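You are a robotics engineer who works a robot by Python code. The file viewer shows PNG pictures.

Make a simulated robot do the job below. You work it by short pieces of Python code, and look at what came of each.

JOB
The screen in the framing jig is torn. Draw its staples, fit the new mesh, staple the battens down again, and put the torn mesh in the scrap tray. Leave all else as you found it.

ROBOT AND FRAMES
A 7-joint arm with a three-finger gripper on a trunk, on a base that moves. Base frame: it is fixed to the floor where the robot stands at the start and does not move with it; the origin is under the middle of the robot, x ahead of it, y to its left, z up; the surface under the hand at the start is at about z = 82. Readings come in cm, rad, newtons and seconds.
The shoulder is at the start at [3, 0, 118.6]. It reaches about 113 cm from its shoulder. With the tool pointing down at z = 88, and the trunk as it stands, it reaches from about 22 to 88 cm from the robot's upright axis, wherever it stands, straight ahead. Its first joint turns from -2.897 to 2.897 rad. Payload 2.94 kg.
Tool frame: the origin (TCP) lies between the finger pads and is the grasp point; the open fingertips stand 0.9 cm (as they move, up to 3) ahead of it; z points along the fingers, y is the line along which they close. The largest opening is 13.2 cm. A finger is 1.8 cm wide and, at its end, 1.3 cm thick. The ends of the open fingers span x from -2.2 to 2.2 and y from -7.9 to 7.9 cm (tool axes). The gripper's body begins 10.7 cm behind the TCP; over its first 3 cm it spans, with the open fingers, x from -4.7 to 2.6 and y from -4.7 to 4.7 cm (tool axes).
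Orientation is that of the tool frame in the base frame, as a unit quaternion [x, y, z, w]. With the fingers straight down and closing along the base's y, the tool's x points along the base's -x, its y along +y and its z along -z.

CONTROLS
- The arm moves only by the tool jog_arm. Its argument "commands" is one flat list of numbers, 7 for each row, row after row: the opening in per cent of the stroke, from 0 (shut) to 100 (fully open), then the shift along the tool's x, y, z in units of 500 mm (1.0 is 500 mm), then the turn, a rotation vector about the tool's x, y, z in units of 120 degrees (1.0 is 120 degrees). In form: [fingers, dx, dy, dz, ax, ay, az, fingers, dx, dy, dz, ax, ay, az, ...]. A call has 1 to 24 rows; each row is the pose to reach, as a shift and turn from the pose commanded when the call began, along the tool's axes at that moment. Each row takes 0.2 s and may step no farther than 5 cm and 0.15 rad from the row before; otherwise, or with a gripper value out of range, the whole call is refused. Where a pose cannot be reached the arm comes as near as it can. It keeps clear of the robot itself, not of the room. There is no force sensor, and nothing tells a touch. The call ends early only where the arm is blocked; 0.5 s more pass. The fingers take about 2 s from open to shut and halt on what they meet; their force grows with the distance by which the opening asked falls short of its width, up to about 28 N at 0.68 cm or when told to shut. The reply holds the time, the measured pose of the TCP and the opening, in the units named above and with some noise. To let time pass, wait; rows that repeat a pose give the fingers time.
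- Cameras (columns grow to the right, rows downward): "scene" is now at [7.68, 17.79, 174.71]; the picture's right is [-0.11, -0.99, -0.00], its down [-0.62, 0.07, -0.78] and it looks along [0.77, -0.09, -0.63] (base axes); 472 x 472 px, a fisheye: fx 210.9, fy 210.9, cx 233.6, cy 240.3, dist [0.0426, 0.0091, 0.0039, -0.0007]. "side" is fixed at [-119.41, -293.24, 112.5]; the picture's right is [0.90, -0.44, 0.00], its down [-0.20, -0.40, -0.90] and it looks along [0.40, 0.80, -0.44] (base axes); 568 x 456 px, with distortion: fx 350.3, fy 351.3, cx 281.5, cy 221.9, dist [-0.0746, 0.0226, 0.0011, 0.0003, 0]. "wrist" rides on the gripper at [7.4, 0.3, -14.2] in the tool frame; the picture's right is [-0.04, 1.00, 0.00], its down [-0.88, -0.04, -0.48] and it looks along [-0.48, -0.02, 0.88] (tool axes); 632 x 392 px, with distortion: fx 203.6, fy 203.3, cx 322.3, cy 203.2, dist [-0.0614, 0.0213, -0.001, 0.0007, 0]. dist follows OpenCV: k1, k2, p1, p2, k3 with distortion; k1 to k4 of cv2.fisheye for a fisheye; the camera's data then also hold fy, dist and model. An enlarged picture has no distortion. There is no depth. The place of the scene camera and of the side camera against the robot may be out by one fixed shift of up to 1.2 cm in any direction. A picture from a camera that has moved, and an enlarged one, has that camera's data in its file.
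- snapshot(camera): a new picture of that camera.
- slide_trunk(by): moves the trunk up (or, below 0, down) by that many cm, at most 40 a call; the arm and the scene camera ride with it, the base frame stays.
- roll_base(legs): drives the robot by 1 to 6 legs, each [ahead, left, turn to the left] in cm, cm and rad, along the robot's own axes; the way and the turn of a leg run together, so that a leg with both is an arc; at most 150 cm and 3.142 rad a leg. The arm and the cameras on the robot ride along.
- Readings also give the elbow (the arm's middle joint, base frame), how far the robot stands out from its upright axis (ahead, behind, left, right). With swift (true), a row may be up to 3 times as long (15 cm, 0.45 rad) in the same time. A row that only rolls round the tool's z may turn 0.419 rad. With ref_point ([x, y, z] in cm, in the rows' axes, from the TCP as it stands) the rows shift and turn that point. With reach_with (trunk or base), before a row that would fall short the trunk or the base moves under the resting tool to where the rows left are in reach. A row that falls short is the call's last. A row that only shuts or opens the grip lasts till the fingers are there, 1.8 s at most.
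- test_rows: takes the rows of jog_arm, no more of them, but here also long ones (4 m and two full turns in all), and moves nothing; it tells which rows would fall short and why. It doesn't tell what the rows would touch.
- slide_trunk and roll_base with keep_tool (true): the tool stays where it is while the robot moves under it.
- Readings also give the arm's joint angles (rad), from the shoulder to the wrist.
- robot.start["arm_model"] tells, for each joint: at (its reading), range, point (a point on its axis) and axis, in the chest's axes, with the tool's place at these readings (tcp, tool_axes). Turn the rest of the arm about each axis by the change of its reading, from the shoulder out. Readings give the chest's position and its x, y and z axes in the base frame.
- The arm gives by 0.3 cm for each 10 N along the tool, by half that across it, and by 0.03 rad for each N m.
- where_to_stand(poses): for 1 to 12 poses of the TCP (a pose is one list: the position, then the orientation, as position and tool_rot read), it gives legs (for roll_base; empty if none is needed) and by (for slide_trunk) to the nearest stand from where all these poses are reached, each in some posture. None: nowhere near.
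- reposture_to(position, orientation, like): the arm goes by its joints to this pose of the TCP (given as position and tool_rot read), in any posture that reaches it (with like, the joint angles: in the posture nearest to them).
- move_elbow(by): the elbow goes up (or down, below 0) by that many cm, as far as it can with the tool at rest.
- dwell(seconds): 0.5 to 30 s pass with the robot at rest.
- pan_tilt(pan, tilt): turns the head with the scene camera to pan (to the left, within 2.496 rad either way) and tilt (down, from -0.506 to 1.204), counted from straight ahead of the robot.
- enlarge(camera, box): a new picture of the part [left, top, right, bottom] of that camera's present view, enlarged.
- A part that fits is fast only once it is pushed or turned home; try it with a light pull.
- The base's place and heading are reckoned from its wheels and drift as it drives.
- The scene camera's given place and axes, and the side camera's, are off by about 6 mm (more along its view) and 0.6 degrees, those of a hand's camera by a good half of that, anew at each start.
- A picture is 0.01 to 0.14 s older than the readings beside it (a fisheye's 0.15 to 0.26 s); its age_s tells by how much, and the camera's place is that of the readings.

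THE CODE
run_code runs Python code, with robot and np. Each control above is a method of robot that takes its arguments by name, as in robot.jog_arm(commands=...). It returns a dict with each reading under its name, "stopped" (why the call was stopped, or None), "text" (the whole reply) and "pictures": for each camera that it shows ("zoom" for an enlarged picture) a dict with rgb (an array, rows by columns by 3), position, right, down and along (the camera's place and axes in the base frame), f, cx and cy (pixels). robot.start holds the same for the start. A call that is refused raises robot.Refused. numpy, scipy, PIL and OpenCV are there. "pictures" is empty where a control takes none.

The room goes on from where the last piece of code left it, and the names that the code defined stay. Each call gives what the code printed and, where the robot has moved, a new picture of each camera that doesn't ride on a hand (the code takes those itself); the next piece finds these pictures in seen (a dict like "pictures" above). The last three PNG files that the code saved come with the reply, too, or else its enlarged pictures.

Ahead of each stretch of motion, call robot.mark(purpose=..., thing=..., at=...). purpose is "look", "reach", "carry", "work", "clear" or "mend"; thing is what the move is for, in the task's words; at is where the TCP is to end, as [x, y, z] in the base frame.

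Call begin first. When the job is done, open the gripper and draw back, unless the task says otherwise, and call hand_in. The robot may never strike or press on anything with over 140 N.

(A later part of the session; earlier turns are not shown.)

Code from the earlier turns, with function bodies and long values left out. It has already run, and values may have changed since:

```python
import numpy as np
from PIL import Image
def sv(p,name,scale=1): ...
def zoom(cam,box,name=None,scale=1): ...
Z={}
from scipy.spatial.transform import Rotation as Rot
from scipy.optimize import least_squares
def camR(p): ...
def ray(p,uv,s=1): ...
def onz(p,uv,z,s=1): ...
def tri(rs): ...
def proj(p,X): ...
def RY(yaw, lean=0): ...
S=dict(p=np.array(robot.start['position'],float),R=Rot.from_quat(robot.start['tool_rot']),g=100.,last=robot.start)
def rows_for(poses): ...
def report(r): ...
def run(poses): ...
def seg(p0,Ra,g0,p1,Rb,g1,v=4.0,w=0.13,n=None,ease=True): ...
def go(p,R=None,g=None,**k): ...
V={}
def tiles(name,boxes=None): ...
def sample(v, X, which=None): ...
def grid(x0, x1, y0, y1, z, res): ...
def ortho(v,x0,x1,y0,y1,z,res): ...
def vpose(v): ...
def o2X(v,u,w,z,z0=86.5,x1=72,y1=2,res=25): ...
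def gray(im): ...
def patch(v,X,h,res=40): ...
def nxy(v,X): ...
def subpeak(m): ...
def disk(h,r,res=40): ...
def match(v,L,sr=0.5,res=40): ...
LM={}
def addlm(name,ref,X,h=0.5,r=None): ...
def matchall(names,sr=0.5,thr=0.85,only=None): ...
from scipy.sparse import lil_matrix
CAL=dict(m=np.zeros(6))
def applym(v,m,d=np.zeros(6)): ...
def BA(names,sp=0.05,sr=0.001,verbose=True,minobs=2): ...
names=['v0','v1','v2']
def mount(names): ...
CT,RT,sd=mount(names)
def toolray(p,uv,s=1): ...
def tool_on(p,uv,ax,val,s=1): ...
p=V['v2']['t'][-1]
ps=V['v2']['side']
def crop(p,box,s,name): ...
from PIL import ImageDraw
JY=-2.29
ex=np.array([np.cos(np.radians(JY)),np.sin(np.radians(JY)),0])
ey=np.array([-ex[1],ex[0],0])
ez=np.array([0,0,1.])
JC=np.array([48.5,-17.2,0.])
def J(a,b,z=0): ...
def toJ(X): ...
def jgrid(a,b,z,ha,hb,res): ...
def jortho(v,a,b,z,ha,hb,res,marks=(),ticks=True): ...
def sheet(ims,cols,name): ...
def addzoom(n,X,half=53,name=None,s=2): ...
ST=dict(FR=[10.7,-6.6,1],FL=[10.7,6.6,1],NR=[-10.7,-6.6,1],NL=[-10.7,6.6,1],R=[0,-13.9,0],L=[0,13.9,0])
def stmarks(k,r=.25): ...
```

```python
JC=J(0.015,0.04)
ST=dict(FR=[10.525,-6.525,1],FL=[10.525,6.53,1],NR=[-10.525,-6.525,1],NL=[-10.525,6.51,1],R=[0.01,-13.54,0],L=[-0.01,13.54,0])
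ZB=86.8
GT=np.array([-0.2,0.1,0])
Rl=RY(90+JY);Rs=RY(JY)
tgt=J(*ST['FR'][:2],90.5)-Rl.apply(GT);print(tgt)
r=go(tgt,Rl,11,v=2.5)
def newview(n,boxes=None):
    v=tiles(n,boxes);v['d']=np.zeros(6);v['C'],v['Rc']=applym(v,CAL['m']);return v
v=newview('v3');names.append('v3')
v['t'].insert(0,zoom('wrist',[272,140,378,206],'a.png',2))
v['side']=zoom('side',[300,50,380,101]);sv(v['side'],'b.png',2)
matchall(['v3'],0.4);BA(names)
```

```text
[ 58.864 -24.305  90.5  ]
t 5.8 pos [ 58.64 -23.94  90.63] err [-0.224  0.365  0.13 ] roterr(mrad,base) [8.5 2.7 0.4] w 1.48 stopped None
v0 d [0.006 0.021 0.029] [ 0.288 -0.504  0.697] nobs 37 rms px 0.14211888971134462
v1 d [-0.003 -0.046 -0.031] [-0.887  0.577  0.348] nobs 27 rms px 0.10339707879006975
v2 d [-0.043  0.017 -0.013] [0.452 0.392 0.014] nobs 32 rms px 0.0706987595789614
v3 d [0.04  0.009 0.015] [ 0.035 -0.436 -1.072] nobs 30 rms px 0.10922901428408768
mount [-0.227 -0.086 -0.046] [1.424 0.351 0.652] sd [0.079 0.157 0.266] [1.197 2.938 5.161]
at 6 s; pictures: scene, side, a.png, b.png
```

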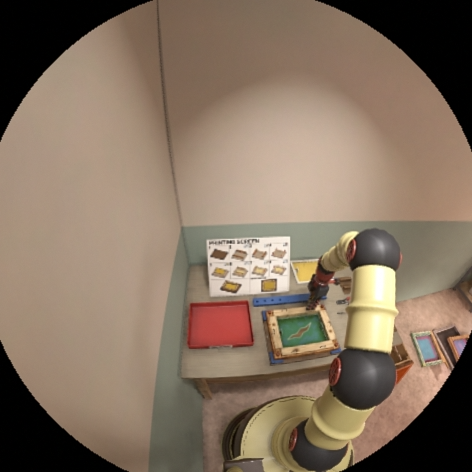

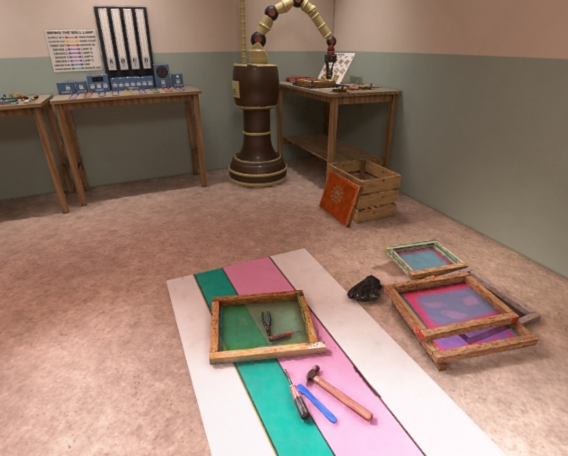

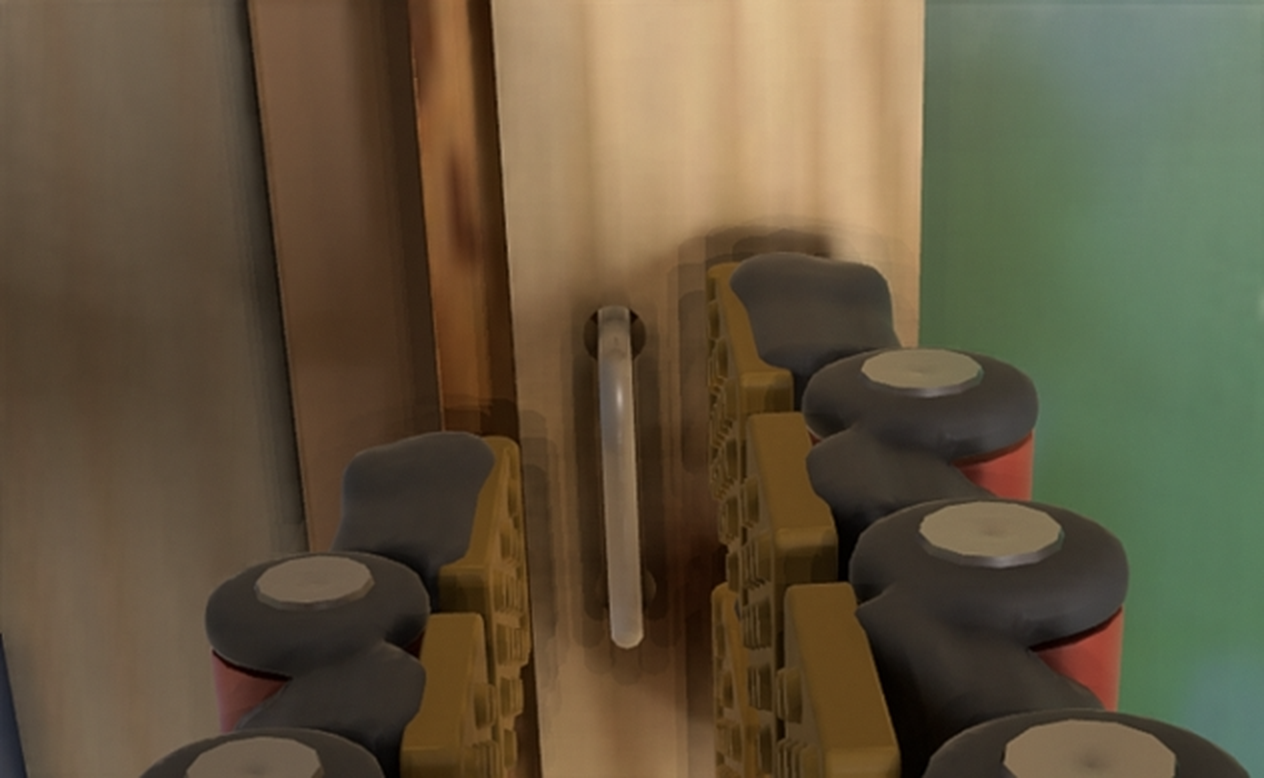

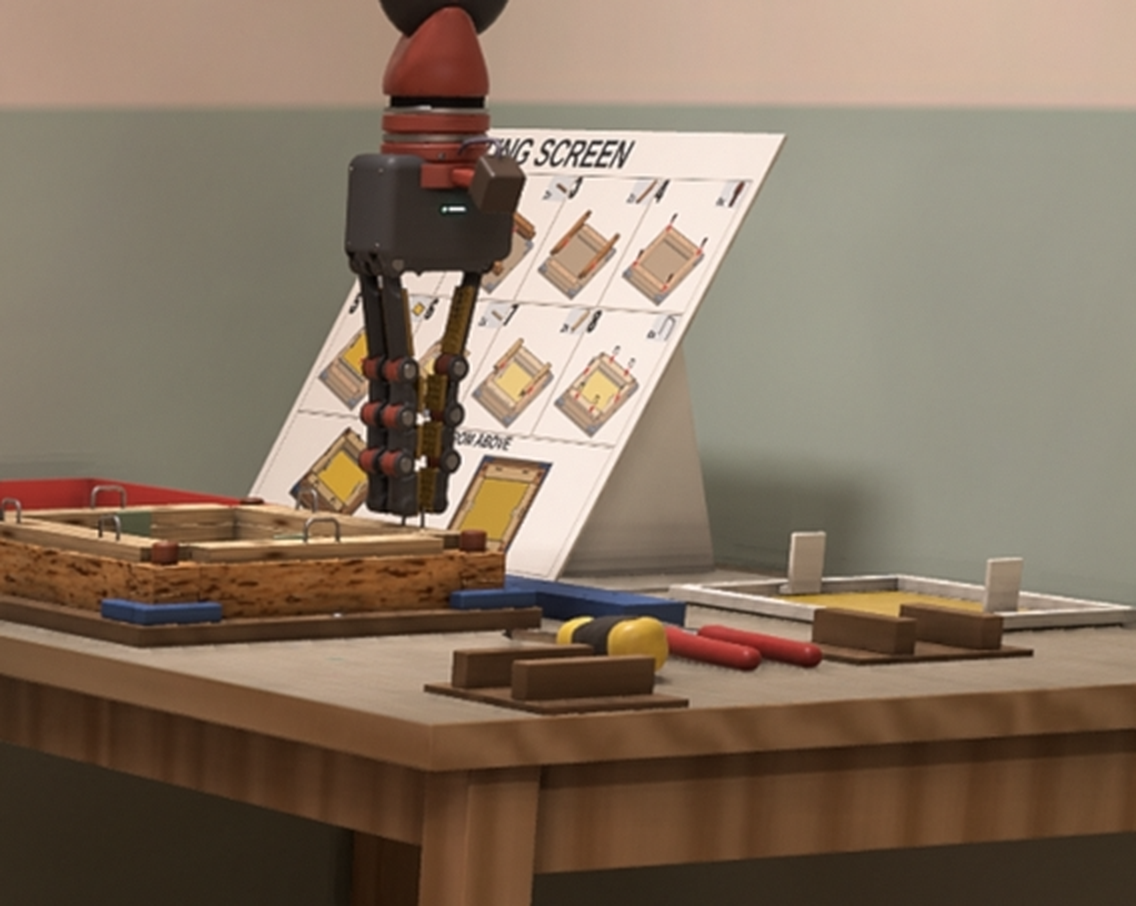

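```python
CT,RT,sd=mount(names);print(CT,sd)
def toolpose(v):
    R=Rot.from_matrix(v['Rc']@RT.T);return v['C']-R.apply(CT),R
def status(n):
    v=V[n];p,R=toolpose(v)
    print(n,'true',p,'true-cmd',p-v['cmd'],np.round((R*v['cmdR'].inv()).as_rotvec()*1000,1),'meas-true',v['pos']-p,np.round((Rot.from_quat(v['quat'])*R.inv()).as_rotvec()*1000,1),'w',v['w'])
    return p,R
for n in names: status(n); print(V[n]['joints'],V[n]['chest'],V[n]['chestax'][2])
def refJ():
    ks=[f'rf{i}' for i in range(6)]+[f'rn{i}' for i in range(6)]
    return np.mean([LM[k]['X'] for k in ks],0)
for k in ['Rfi','Rfo','Rni','FRi','NRi','NLi','Lni','Lfi','FLi','rf0','rn0','rf5','rn5']: print(k,toJ(LM[k]['X']))
p=V['v3']['t'][0]
for nm,uv,x in [('f1 tip near',(709,266),2.2),('f2 tip near',(713,588),-0.4),('th tip near',(517,440),0.9),('th tip far',(529,660),-0.9)]:
    print(nm,tool_on(p,uv,0,x,2),tool_on(p,uv,2,3.0,2))
pt,Rt=toolpose(V['v3'])
for b in(-1.1,0,1.1): print('staple in tool',Rt.inv().apply(J(ST['FR'][0],ST['FR'][1]+b,ZB)-pt))
crop(V['v3']['side'],(160,220,260,290),10,'a.png')
jortho(V['v3'],10.525,-6.525,86.8,1,2.1,200,stmarks('FR')).save('b.png')
```

```text
[  7.401   0.208 -14.342] [0.043 0.121 0.05 ]
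v0 true [ 55.084 -20.656 105.142] true-cmd [0.004 0.184 0.002] [1.8 1.9 1.1] meas-true [-0.004 -0.184 -0.002] [-1.8  0.1 -1.1] w 13.2
[0.382, 0.251, 0.354, 1.684, 0.002, 0.85, -0.382] [0.47, -0.14, 118.43] [0.0043, -0.0006, 1.0]
v1 true [ 57.279 -22.464 101.033] true-cmd [-0.021  0.036  0.033] [2.7 1.3 1.1] meas-true [ 0.021 -0.096 -0.083] [-0.9 -0.5 -0.2] w 7.91
[0.396, 0.346, 0.374, 1.614, 0.003, 0.806, -1.168] [0.53, -0.11, 118.59] [0.0048, -0.0008, 1.0]
v2 true [ 59.31  -23.985  96.081] true-cmd [-0.09   0.065  0.081] [ 2.6  4.1 -1.5] meas-true [-0.07   0.035  0.029] [-2.5  1.6  0.3] w 2.66
[0.407, 0.45, 0.394, 1.539, 0.002, 0.757, -1.937] [0.54, -0.12, 118.59] [0.0049, -0.0009, 1.0]
v3 true [ 58.835 -23.97   90.573] true-cmd [-0.03   0.334  0.073] [ 5.6  1.5 -0.6] meas-true [-0.195  0.03   0.057] [2.9 1.2 1. ] w 1.48
[0.41, 0.508, 0.438, 1.532, 0.009, 0.661, -1.946] [0.56, -0.13, 118.59] [0.005, -0.001, 1.0]
Rfi [  7.918 -11.18   86.687]
Rfo [  7.99  -14.382  86.621]
Rni [ -8.047 -11.27   86.68 ]
FRi [  8.122 -12.047  86.654]
NRi [ -8.177 -11.994  86.681]
NLi [-8.273 11.928 86.672]
Lni [-8.094 11.134 86.607]
Lfi [ 7.914 11.149 86.648]
FLi [ 8.079 11.95  86.66 ]
rf0 [20.698  2.025 82.998]
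rn0 [18.483  2.026 82.991]
rf5 [ 20.704 -18.136  82.998]
rn5 [ 18.487 -18.138  82.997]
f1 tip near [2.2   0.789 2.687] [2.104 0.8   3.   ]
f2 tip near [-0.4    0.763  2.711] [-0.532  0.772  3.   ]
th tip near [ 0.9   -0.7    2.715] [ 0.791 -0.716  3.   ]
th tip far [-0.9   -0.711  2.58 ] [-1.106 -0.734  3.   ]
staple in tool [1.254 0.05  3.766]
staple in tool [0.154 0.051 3.772]
staple in tool [-0.946  0.051  3.779]
at 6 s; pictures: a.png, b.png
```

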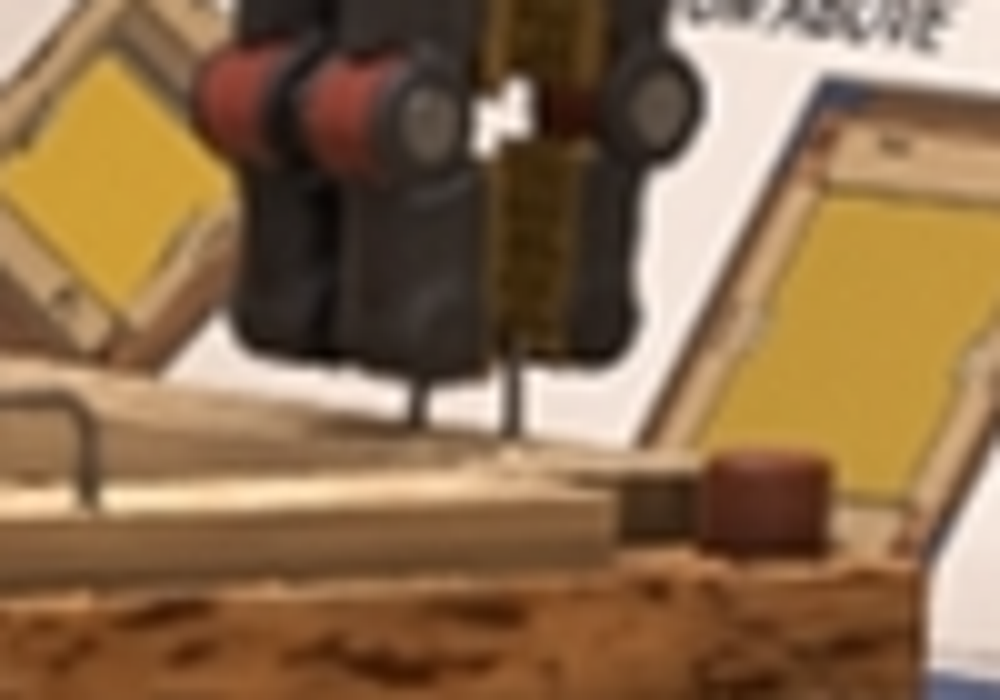

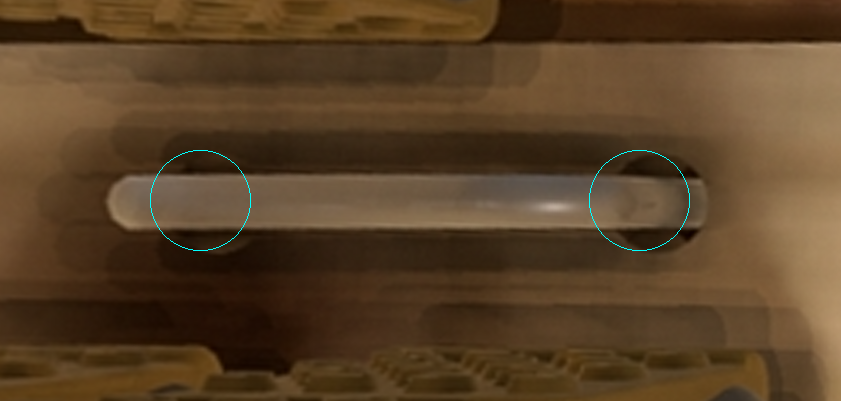

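```python
def BA(names,sp=0.05,sr=0.001,verbose=True,minobs=2):
    ks=[k for k,L in LM.items() if sum(n in names for n in L['obs'])>=minobs]
    ob=[(i,names.index(n),o,LM[k]['f'][n]) for i,k in enumerate(ks) for n,o in LM[k]['obs'].items() if n in names]
    I=np.array([o[0] for o in ob]);Jx=np.array([o[1] for o in ob]);O=np.array([o[2] for o in ob]);F=np.minimum(np.array([o[3] for o in ob]),800)
    nv=len(names);ir=[ks.index(k) for k in('rf0','rf5','rn0','rn5')];irs=[i for i,k in enumerate(ks) if k[:2] in('rf','rn')]
    def f(x):
        m=x[:6];D=x[6:6+6*nv].reshape(-1,6);X=x[6+6*nv:].reshape(-1,3)
        P=[applym(V[n],m,D[j]) for j,n in enumerate(names)]
        C=np.array([p[0] for p in P]);Rc=np.array([p[1] for p in P])
        c=np.einsum('ni,nij->nj',X[I]-C[Jx],Rc[Jx]);e=(c[:,:2]/c[:,2:]-O)*F[:,None]/0.3
        e=e*np.sqrt(np.log1p((e*e).sum(1)/4)*4/((e*e).sum(1)+1e-12))[:,None]
        sc=[(np.linalg.norm(X[ir[0]]-X[ir[1]])-20)/.003,(np.linalg.norm(X[ir[2]]-X[ir[3]])-20)/.003]
        return np.r_[e.ravel(),m[:3]/0.3,m[3:]/0.006,(D[:,:3]/sp).ravel(),(D[:,3:]/sr).ravel(),sc,(X[irs,2]-X[irs,2].mean())/.01]
    x0=np.r_[CAL['m'],np.concatenate([V[n].get('d',np.zeros(6)) for n in names]),np.concatenate([LM[k]['X'] for k in ks])]
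    s=least_squares(f,x0,x_scale='jac',max_nfev=60)
    x=s.x;CAL['m']=x[:6]
    cov=np.linalg.pinv(s.jac.T@s.jac)
    for j,n in enumerate(names):
        V[n]['d']=x[6+6*j:12+6*j];V[n]['C'],V[n]['Rc']=applym(V[n],x[:6],V[n]['d'])
        if verbose: print(n,'d',V[n]['d'][:3],V[n]['d'][3:]*1000,'nobs',(Jx==j).sum(),'rms px',np.round(np.sqrt(np.mean(s.fun[:2*len(ob)].reshape(-1,2)[Jx==j]**2))*.3,2))
    for i,k in enumerate(ks): LM[k]['X']=x[6+6*nv+3*i:9+6*nv+3*i]
    print('mount',x[:3],x[3:6]*1000,'sd',np.sqrt(np.diag(cov)[:3]),np.sqrt(np.diag(cov)[3:6])*1000)
    return s
robot.mark(purpose='work',thing='staple of the far batten, right',at=[58.86,-24.3,94.0])
p1=S['p']+[0,0,-0.52]
r=run([(p1,Rl,11),(p1,Rl,11),(p1,Rl,0),(p1,Rl,0)])
v=newview('v4');names.append('v4')
v['t'].insert(0,zoom('wrist',[272,140,378,206],'a.png',2))
v['side']=zoom('side',[300,50,380,101]);crop(v['side'],(160,220,260,290),10,'b.png')
matchall(['v4'],0.4);BA(names)
CT,RT,sd=mount(names);print(CT,sd)
for n in names: status(n)
print(r['joint angles'])
for k in ['Rfi','Rfo','Rni','FRi','NRi','NLi','Lni','Lfi','FLi','rf0','rn0','rf5','rn5']: print(k,toJ(LM[k]['X']))
```

```text
t 7.3 pos [ 58.69 -24.03  90.17] err [-0.174  0.275  0.19 ] roterr(mrad,base) [-4.2  4.3 -2.5] w 0.26 stopped None
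v0 d [ 0.011  0.02  -0.014] [ 0.218 -0.398  0.725] nobs 37 rms px 0.15
v1 d [-0.009 -0.049 -0.044] [-0.913  0.748  0.428] nobs 27 rms px 0.11
v2 d [-0.048  0.016  0.005] [0.479 0.736 0.172] nobs 32 rms px 0.09
v3 d [0.037 0.009 0.076] [ 0.048 -0.16  -0.866] nobs 30 rms px 0.13
v4 d [ 0.01   0.004 -0.023] [ 0.205 -0.666 -0.473] nobs 28 rms px 0.21
mount [-0.227 -0.021 -0.014] [1.358 0.268 0.765] sd [0.077 0.149 0.265] [1.089 2.914 5.155]
[  7.319   0.173 -14.337] [0.043 0.126 0.047]
v0 true [ 55.073 -20.631 105.104] true-cmd [-0.007  0.209 -0.036] [1.6 2.2 0.7] meas-true [ 0.007 -0.209  0.036] [-1.6 -0.2 -0.7] w 13.2
v1 true [ 57.242 -22.458 101.024] true-cmd [-0.058  0.042  0.024] [2.4 1.5 0.8] meas-true [ 0.058 -0.102 -0.074] [-0.6 -0.8  0.1] w 7.91
v2 true [ 59.271 -23.998  96.104] true-cmd [-0.129  0.052  0.104] [ 2.3  4.3 -1.7] meas-true [-0.031  0.048  0.006] [-2.2  1.3  0.5] w 2.66
v3 true [ 58.799 -23.983  90.639] true-cmd [-0.066  0.322  0.139] [ 5.3  1.7 -0.8] meas-true [-0.159  0.043 -0.009] [3.2 1.  1.2] w 1.48
v4 true [ 58.822 -23.975  90.128] true-cmd [-0.042  0.329  0.148] [-2.9  4.1 -1.4] meas-true [-0.132 -0.055  0.042] [-1.3  0.3 -1.1] w 0.26
[0.407, 0.515, 0.442, 1.529, -0.005, 0.654, -1.932]
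Rfi [  7.93  -11.127  86.889]
Rfo [  8.003 -14.31   86.812]
Rni [ -7.916 -11.213  86.887]
FRi [  8.134 -11.989  86.847]
NRi [ -8.046 -11.935  86.886]
NLi [-8.139 11.812 86.875]
Lni [-7.961 11.022 86.813]
Lfi [ 7.924 11.04  86.838]
FLi [ 8.09  11.831 86.861]
rf0 [20.605  1.973 83.245]
rn0 [18.404  1.971 83.246]
rf5 [ 20.61  -18.027  83.245]
rn5 [ 18.411 -18.029  83.245]
at 7 s; pictures: scene, side, a.png, b.png
```

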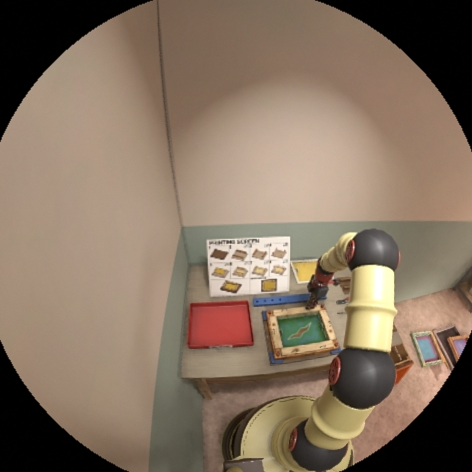

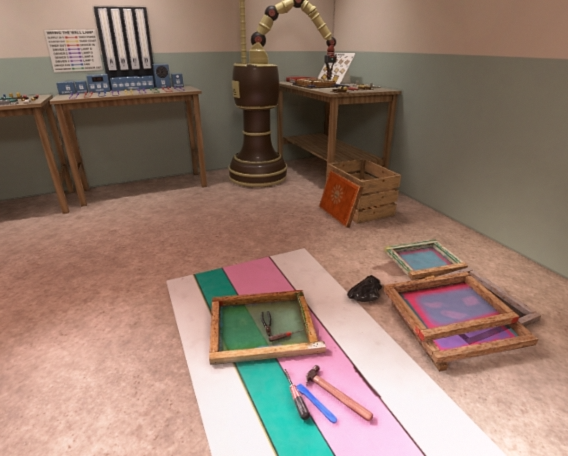

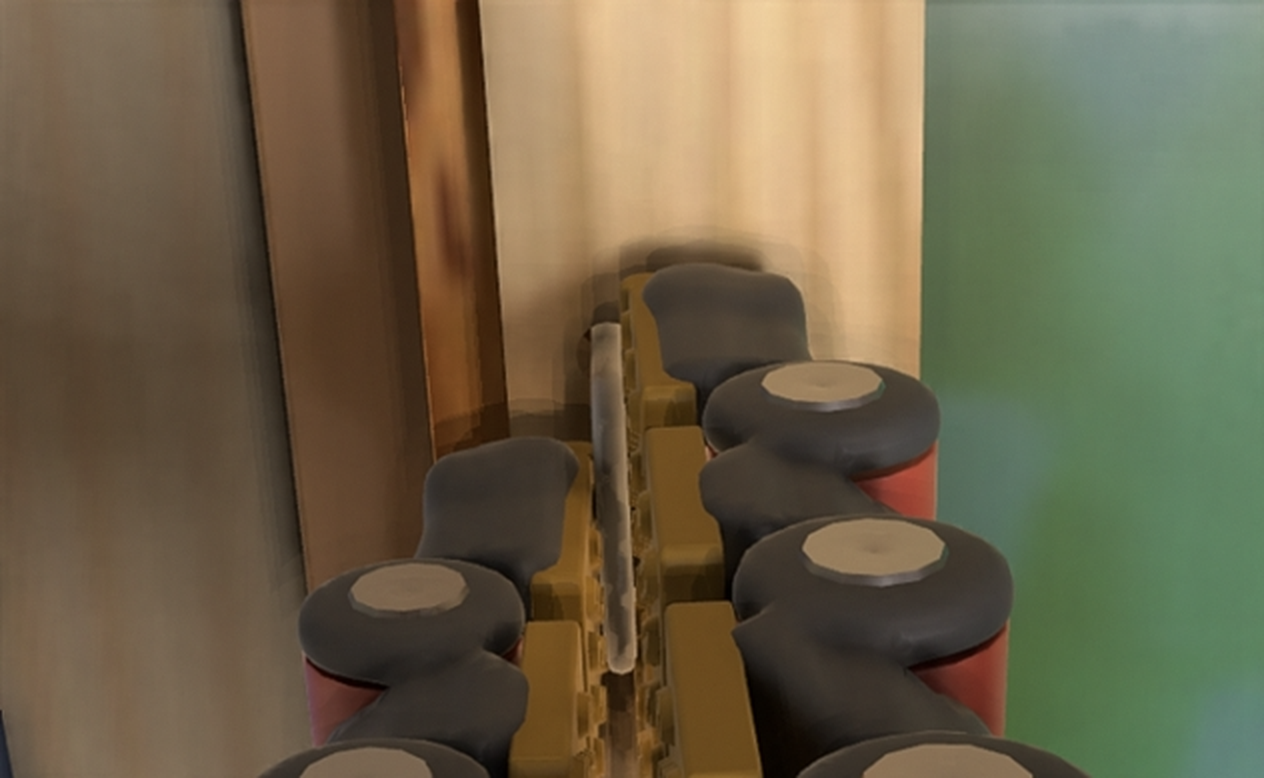

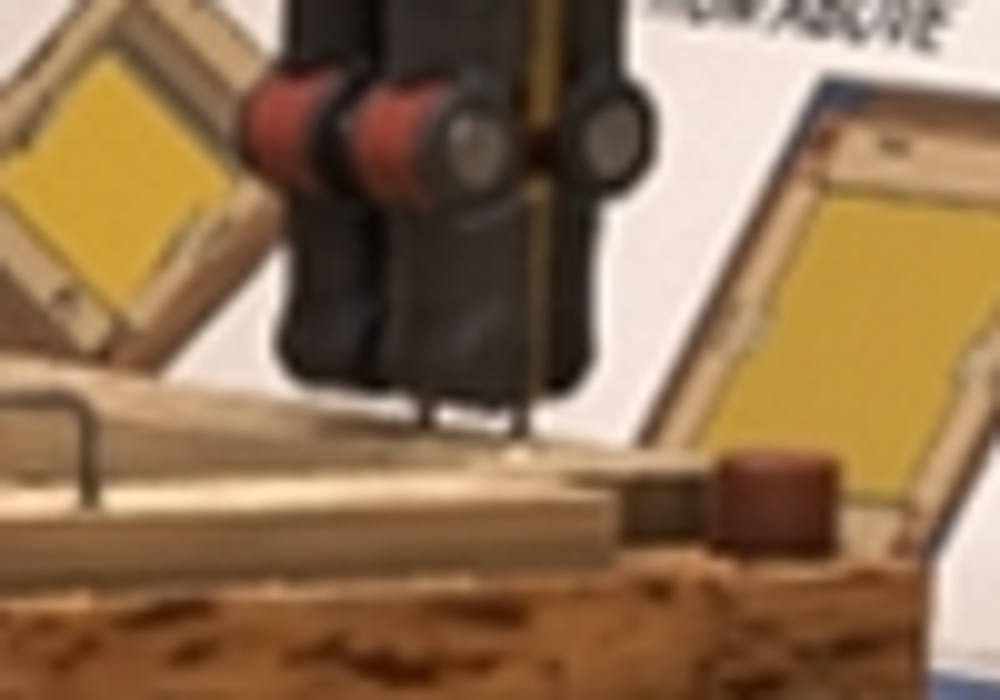

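```python
P_FR=S['p'].copy()
r=go(S['p']+[0,0,1.0],n=4)
v=newview('v5')
v['t'].insert(0,zoom('wrist',[272,140,378,206],'a.png',2))
v['side']=zoom('side',[300,50,380,101]);crop(v['side'],(40,200,300,330),4,'b.png')
status('v5');print(r['joint angles'])
```

```text
t 8.4 pos [ 58.55 -24.08  90.9 ] err [-0.314  0.225 -0.08 ] roterr(mrad,base) [ 3.   8.4 -2.5] w 0.26 stopped None
v5 true [ 58.659 -24.003  90.593] true-cmd [-0.206  0.302 -0.387] [ 0.4  6.1 -0.9] meas-true [-0.109 -0.077  0.307] [ 2.6  2.3 -1.5] w 0.26
[0.41, 0.504, 0.438, 1.532, 0.0, 0.667, -1.939]
at 8 s; pictures: scene, side, a.png, b.png
```

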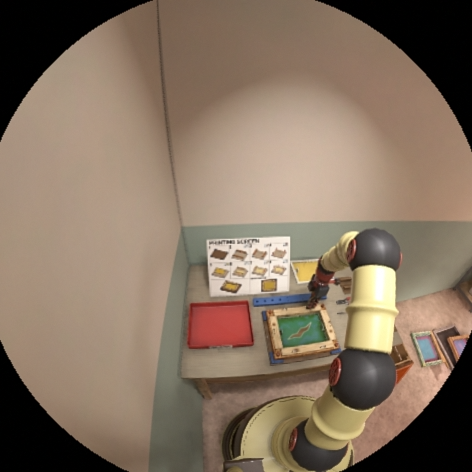

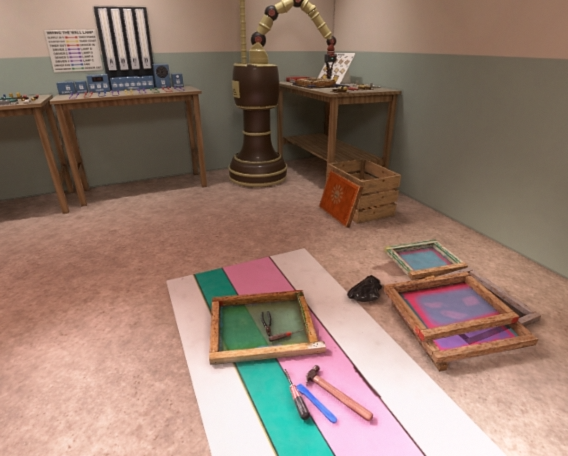

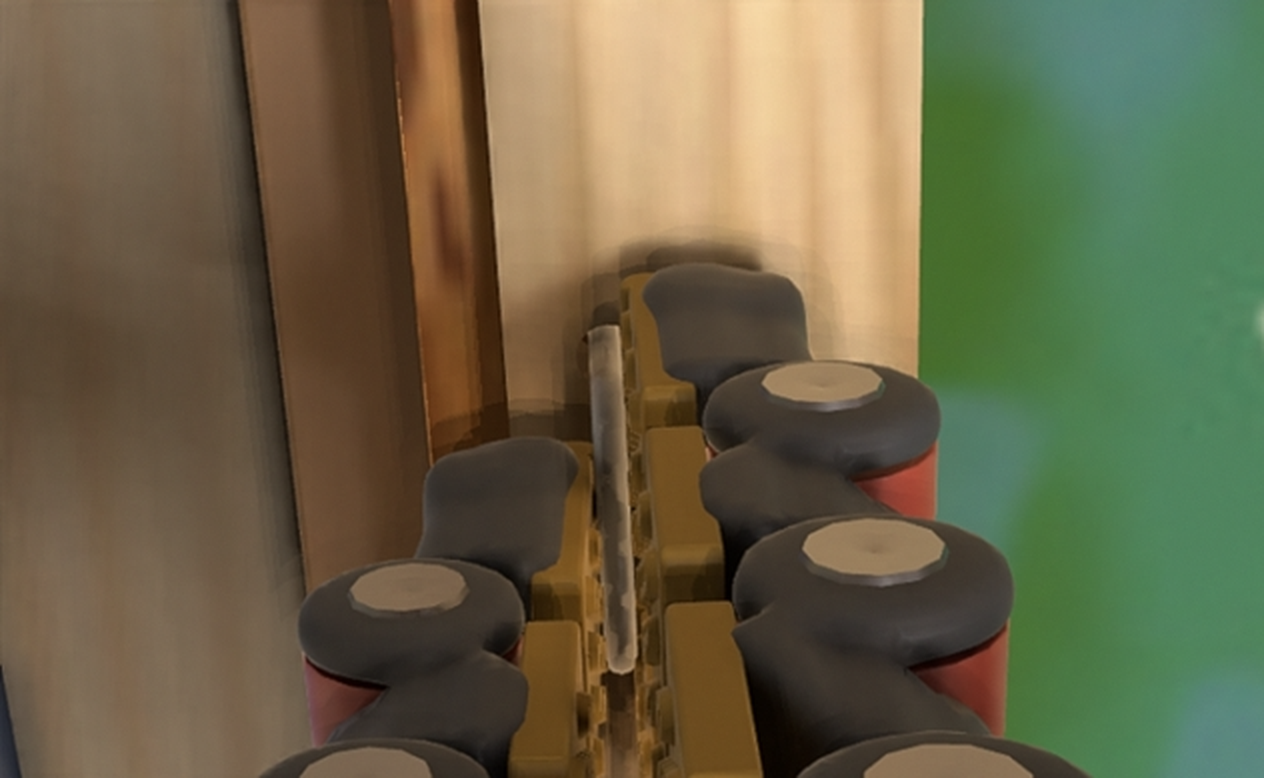

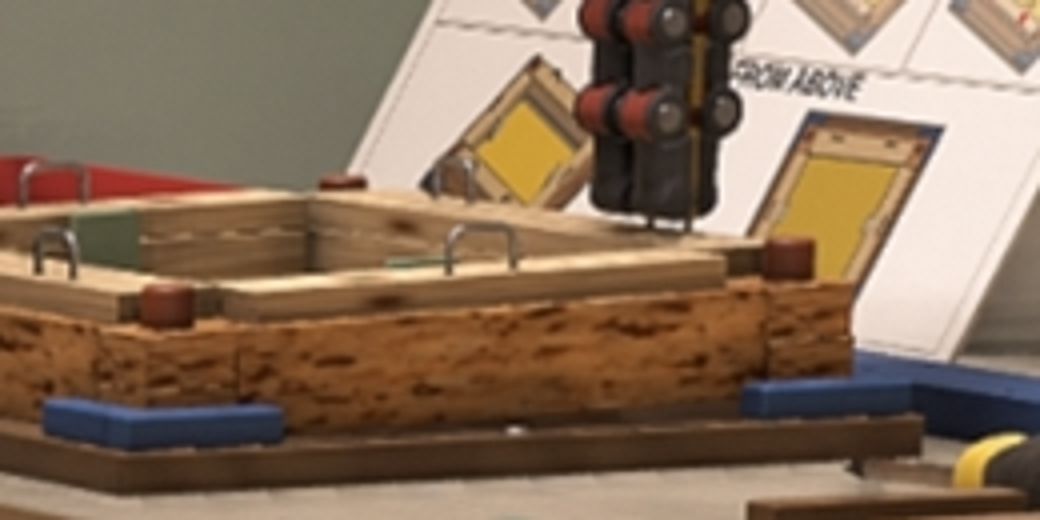

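```python
def pnp(n,keys,sp=0.3,sr=0.005,verbose=True,setpose=True):
    v=V[n];ks=[k for k in keys if n in LM[k]['obs']]
    X=np.array([LM[k]['X'] for k in ks]);O=np.array([LM[k]['obs'][n] for k in ks]);F=np.minimum([LM[k]['f'][n] for k in ks],800)
    def f(d):
        C,Rc=applym(v,CAL['m'],d);c=(X-C)@Rc;e=(c[:,:2]/c[:,2:]-O)*F[:,None]/0.3
        e=e*np.sqrt(np.log1p((e*e).sum(1)/4)*4/((e*e).sum(1)+1e-12))[:,None]
        return np.r_[e.ravel(),d[:3]/sp,d[3:]/sr]
    s=least_squares(f,np.zeros(6),x_scale=[.01]*3+[.0005]*3)
    if verbose: print(n,'pnp d',s.x[:3],s.x[3:]*1000,'n',len(ks),'rms',np.round(np.sqrt(np.mean(s.fun[:-6]**2))*.3,2))
    if setpose: v['d']=s.x;v['C'],v['Rc']=applym(v,CAL['m'],s.x)
    return s.x
FIX=[k for k in LM if k[:2] in('rf','rn') or k=='spot1']
matchall(['v5'],0.5)
for n in ('v3','v4','v5'): pnp(n,FIX,0.05,0.001,setpose=False)
FRM=[k for k in LM if k not in FIX and len(LM[k]['obs'])>2]
for n in ('v3','v4','v5'): pnp(n,FRM,2,0.1,setpose=False)
print(S['last']['text'])
ims=[Image.fromarray(V[n]['side']['rgb']).crop((0,220,300,330)).resize((1200,440),Image.BICUBIC) for n in('v3','v5')]
sheet(ims,1,'a.png')
zoom('scene',[262,295,342,370],'b.png',2)
sv(V['v5']['full'],'c.png',2)
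```

```text
v3 pnp d [ 0.027 -0.001  0.076] [ 0.361 -0.514 -0.511] n 12 rms 0.03
v4 pnp d [ 0.028  0.007 -0.028] [ 0.054 -0.117 -0.473] n 12 rms 0.04
v5 pnp d [ 0.033 -0.051  0.205] [ 0.816 -1.05  -1.243] n 12 rms 0.08
v3 pnp d [0.047 0.    0.068] [ 0.297  0.459 -1.195] n 18 rms 0.14
v4 pnp d [-0.013  0.021 -0.014] [-0.114 -1.705  0.191] n 16 rms 0.23
v5 pnp d [ 0.695 -0.001 -0.388] [-0.631 28.546  0.582] n 17 rms 0.38
clock: 8.4
position: [58.55, -24.08, 90.9]
tool_rot: [-0.692, 0.722, 0.004, -0.002]
gripper_width: 0.26
joint angles: [0.41, 0.504, 0.438, 1.532, 0.0, 0.667, -1.939]
elbow: [31.73, -12.3, 147.83]
joints allow a turn about the tool's z of: [4.887, -1.047]
trunk travel left (down, up): [-25.0, 29.0]
robot x, y, heading: [-0.03, 0.1, 0.005]
stands out: [65.2, 27.0, 27.1, 33.7]
chest position: [0.54, -0.15, 118.58]
chest axes: [[1.0, 0.0001, -0.0054], [-0.0001, 1.0, 0.0009], [0.0054, -0.0009, 1.0]]
head pan, tilt: [-0.112, 0.675]
at 8 s; pictures: a.png, b.png, c.png
```

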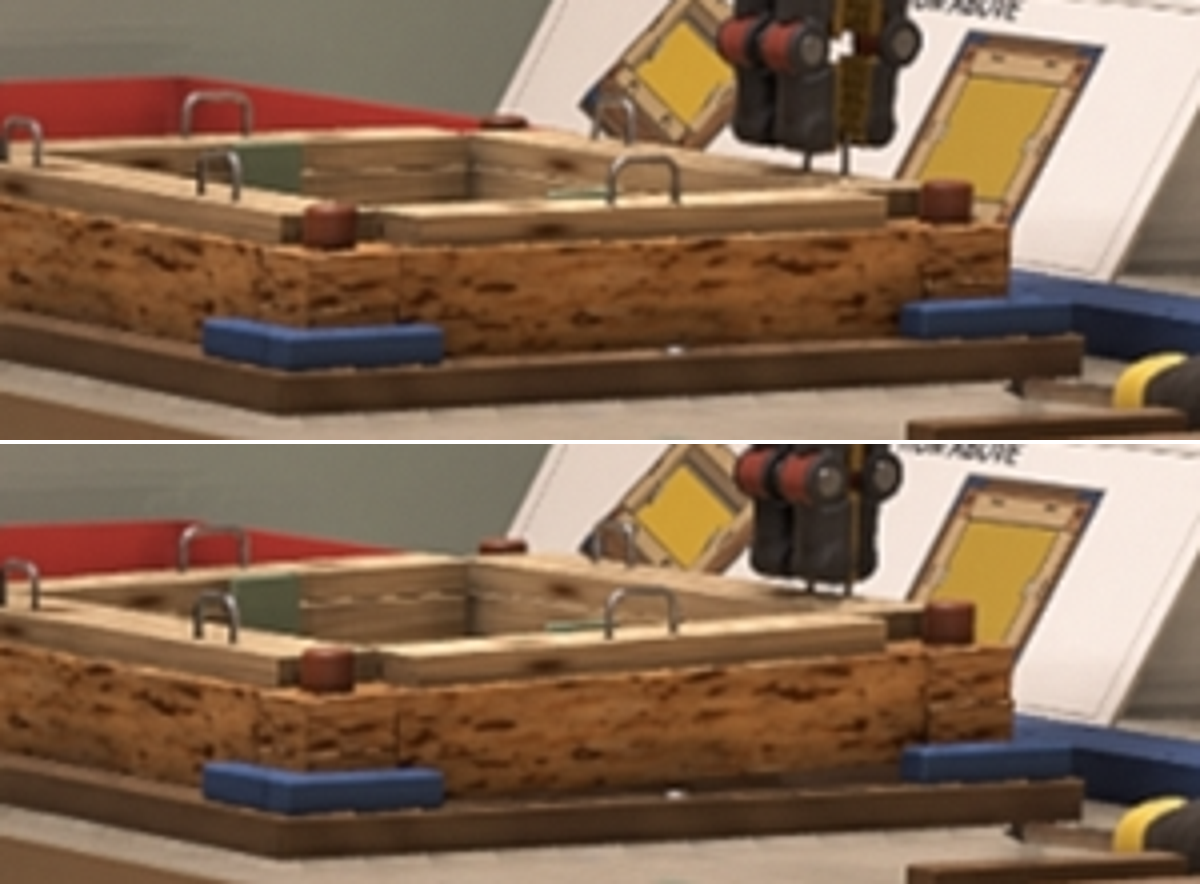

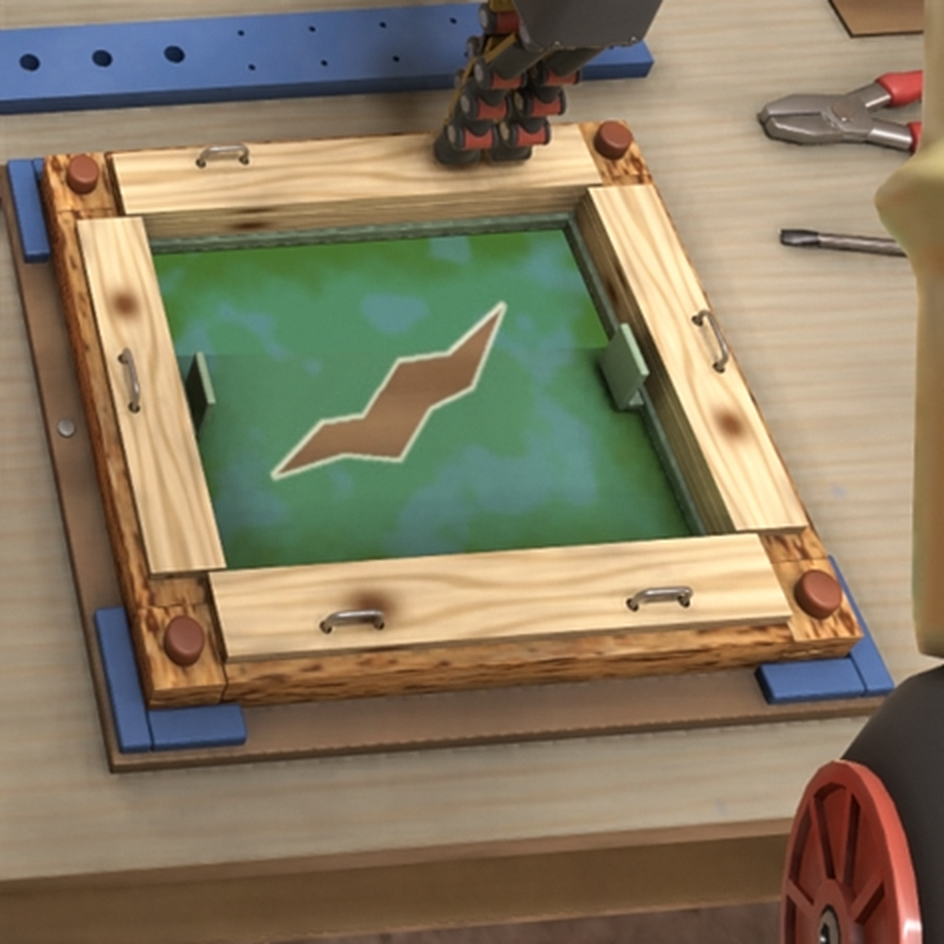

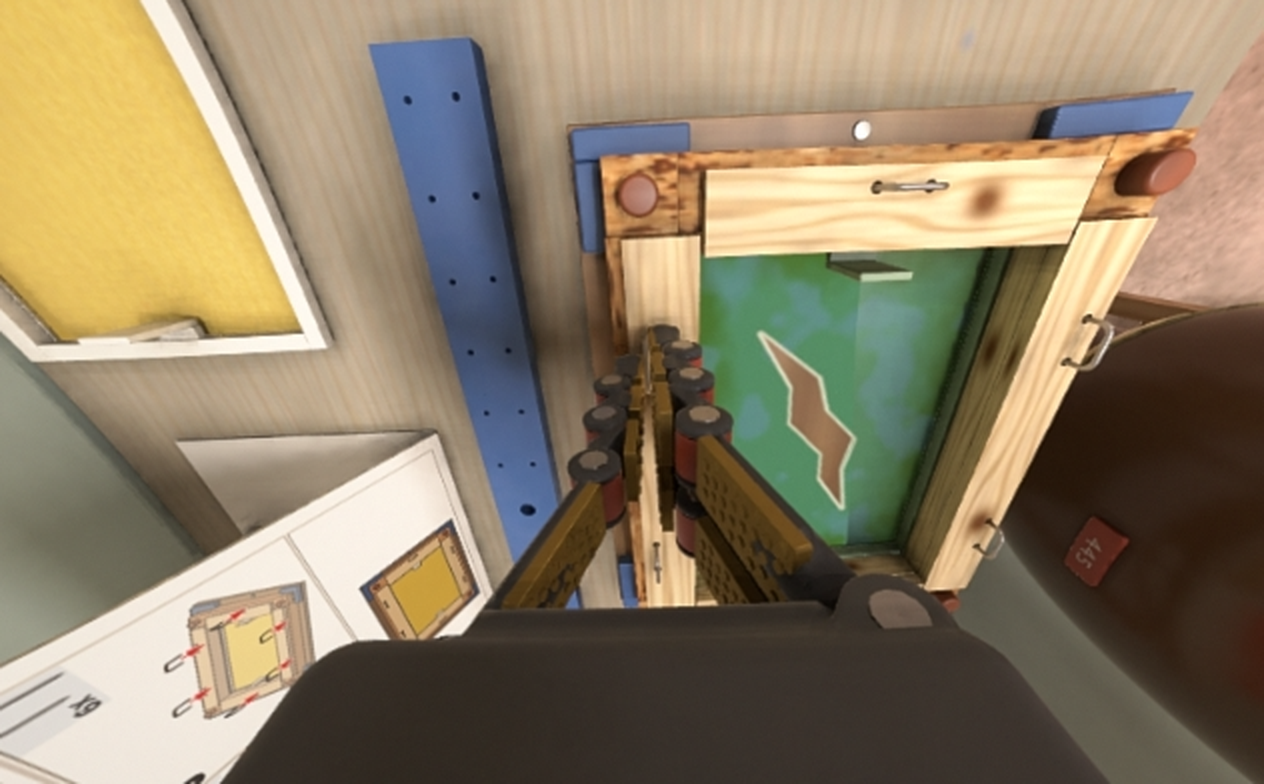

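```python
def about(p,R,ref_tool,rv):
    # pose after turning by base rotation vector rv about a tool point
    c=np.array(p)+R.apply(ref_tool);R2=Rot.from_rotvec(rv)*R
    return c-R2.apply(ref_tool),R2
ref=np.array([0.25,0.04,3.3]);p0=S['p']+[0,0,-0.2]
ps=[]
for a in (-.02,-.04,-.05,-.025,0,.025,.04,.02,-.005,-.02,-.02):
    p,R=about(p0,Rl,ref,a*ey);ps.append((p,R,0))
r=run(ps)
def look(n,side=True,box=[272,140,378,206],full=True):
    v=newview(n,None if full else [[40,0,240,124],[216,0,416,124],[216,110,416,234]])
    v['t'].insert(0,zoom('wrist',box,'a.png',2))
    if side: v['side']=zoom('side',[300,50,380,101])
    return v
v=look('v6');crop(v['side'],(0,220,300,330),4,'b.png')
matchall(['v6'],0.5);pnp('v6',FRM,2,0.1,setpose=False);pnp('v6',FIX,0.1,0.0015)
status('v6');print(r['joint angles'],r['chest axes'][2])
```

```text
t 10.6 pos [ 58.52 -24.11  90.86] err [-0.278  0.192  0.08 ] roterr(mrad,base) [6.1 0.1 0.4] w 0.26 stopped None
v6 pnp d [ 0.476 -0.001 -0.501] [ 0.817 16.525  2.51 ] n 16 rms 0.37
v6 pnp d [ 0.094 -0.024  0.019] [-0.137 -0.471 -0.26 ] n 12 rms 0.03
v6 true [ 58.686 -24.08   90.781] true-cmd [-0.113  0.223  0.001] [5.  0.2 1.7] meas-true [-0.166 -0.03   0.079] [ 1.  -0.1 -1.3] w 0.26
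[0.417, 0.492, 0.447, 1.545, 0.023, 0.635, -1.967] [0.0051, -0.0004, 1.0]
at 11 s; pictures: scene, side, a.png, b.png
```

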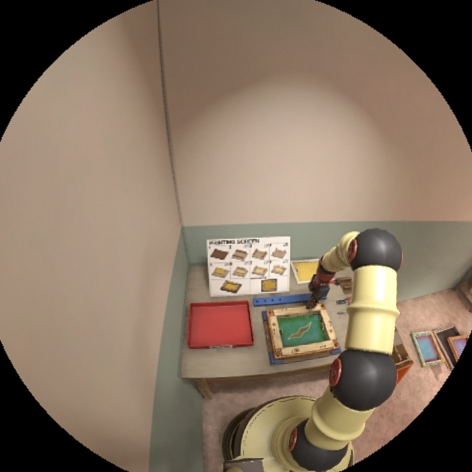

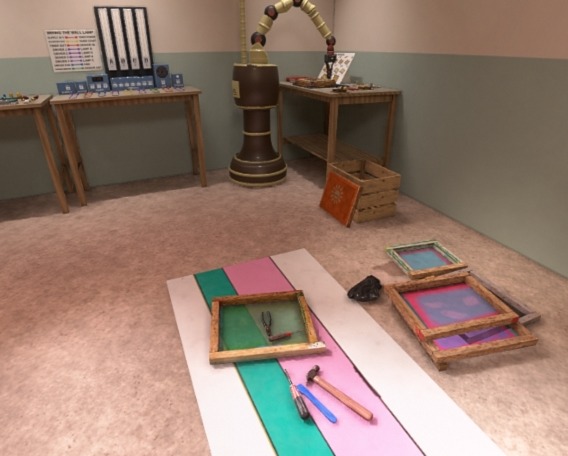

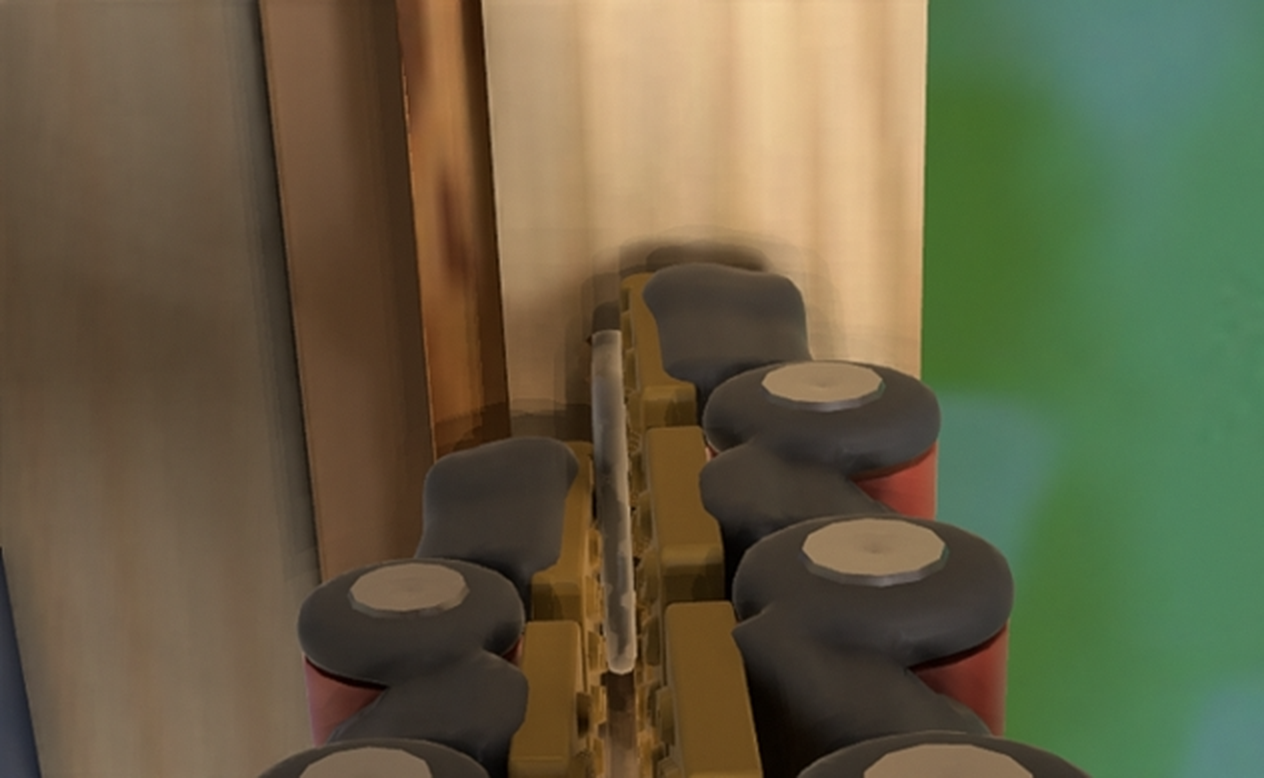

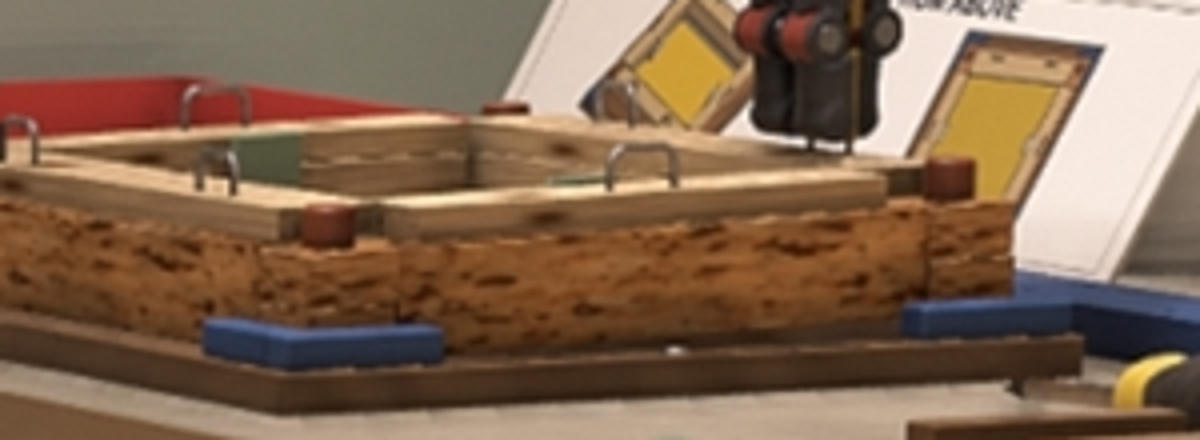

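```python
pa=P_FR.copy();pb=pa+0.55*ex;pc=pb+[0,0,1.0]
ps=seg(S['p'],S['R'],0,pa,Rl,0,n=2)+seg(pa,Rl,0,pb,Rl,0,n=2)+seg(pb,Rl,0,pc,Rl,0,n=3)
r=run(ps)
v=look('v7');crop(v['side'],(0,220,300,330),4,'b.png')
matchall(['v7'],0.5);pnp('v7',FRM,2,0.1,setpose=False);pnp('v7',FIX,0.1,0.0015)
status('v7');print(r['joint angles'],r['chest axes'][2]);print(V['v4']['chestax'])
```

```text
t 12.4 pos [ 58.81 -24.1   90.42] err [-0.604  0.227 -0.56 ] roterr(mrad,base) [ 7.4 15.4 -2.5] w 0.28 stopped None
v7 pnp d [ 0.009 -0.042  0.065] [-4.868  1.15   1.632] n 16 rms 0.4
v7 pnp d [-0.068 -0.164  0.069] [ 0.08   0.318 -1.437] n 12 rms 0.05
v7 true [ 59.003 -24.133  90.382] true-cmd [-0.411  0.194 -0.598] [ 7.7 13.7 -2.3] meas-true [-0.193  0.033  0.038] [-0.3  1.7 -0.2] w 0.28
[0.41, 0.524, 0.436, 1.513, 0.005, 0.681, -1.943] [0.0049, -0.0012, 1.0]
[[1.0, 0.0001, -0.0051], [0.0, 1.0, 0.0009], [0.0051, -0.0009, 1.0]]
at 12 s; pictures: scene, side, a.png, b.png
```

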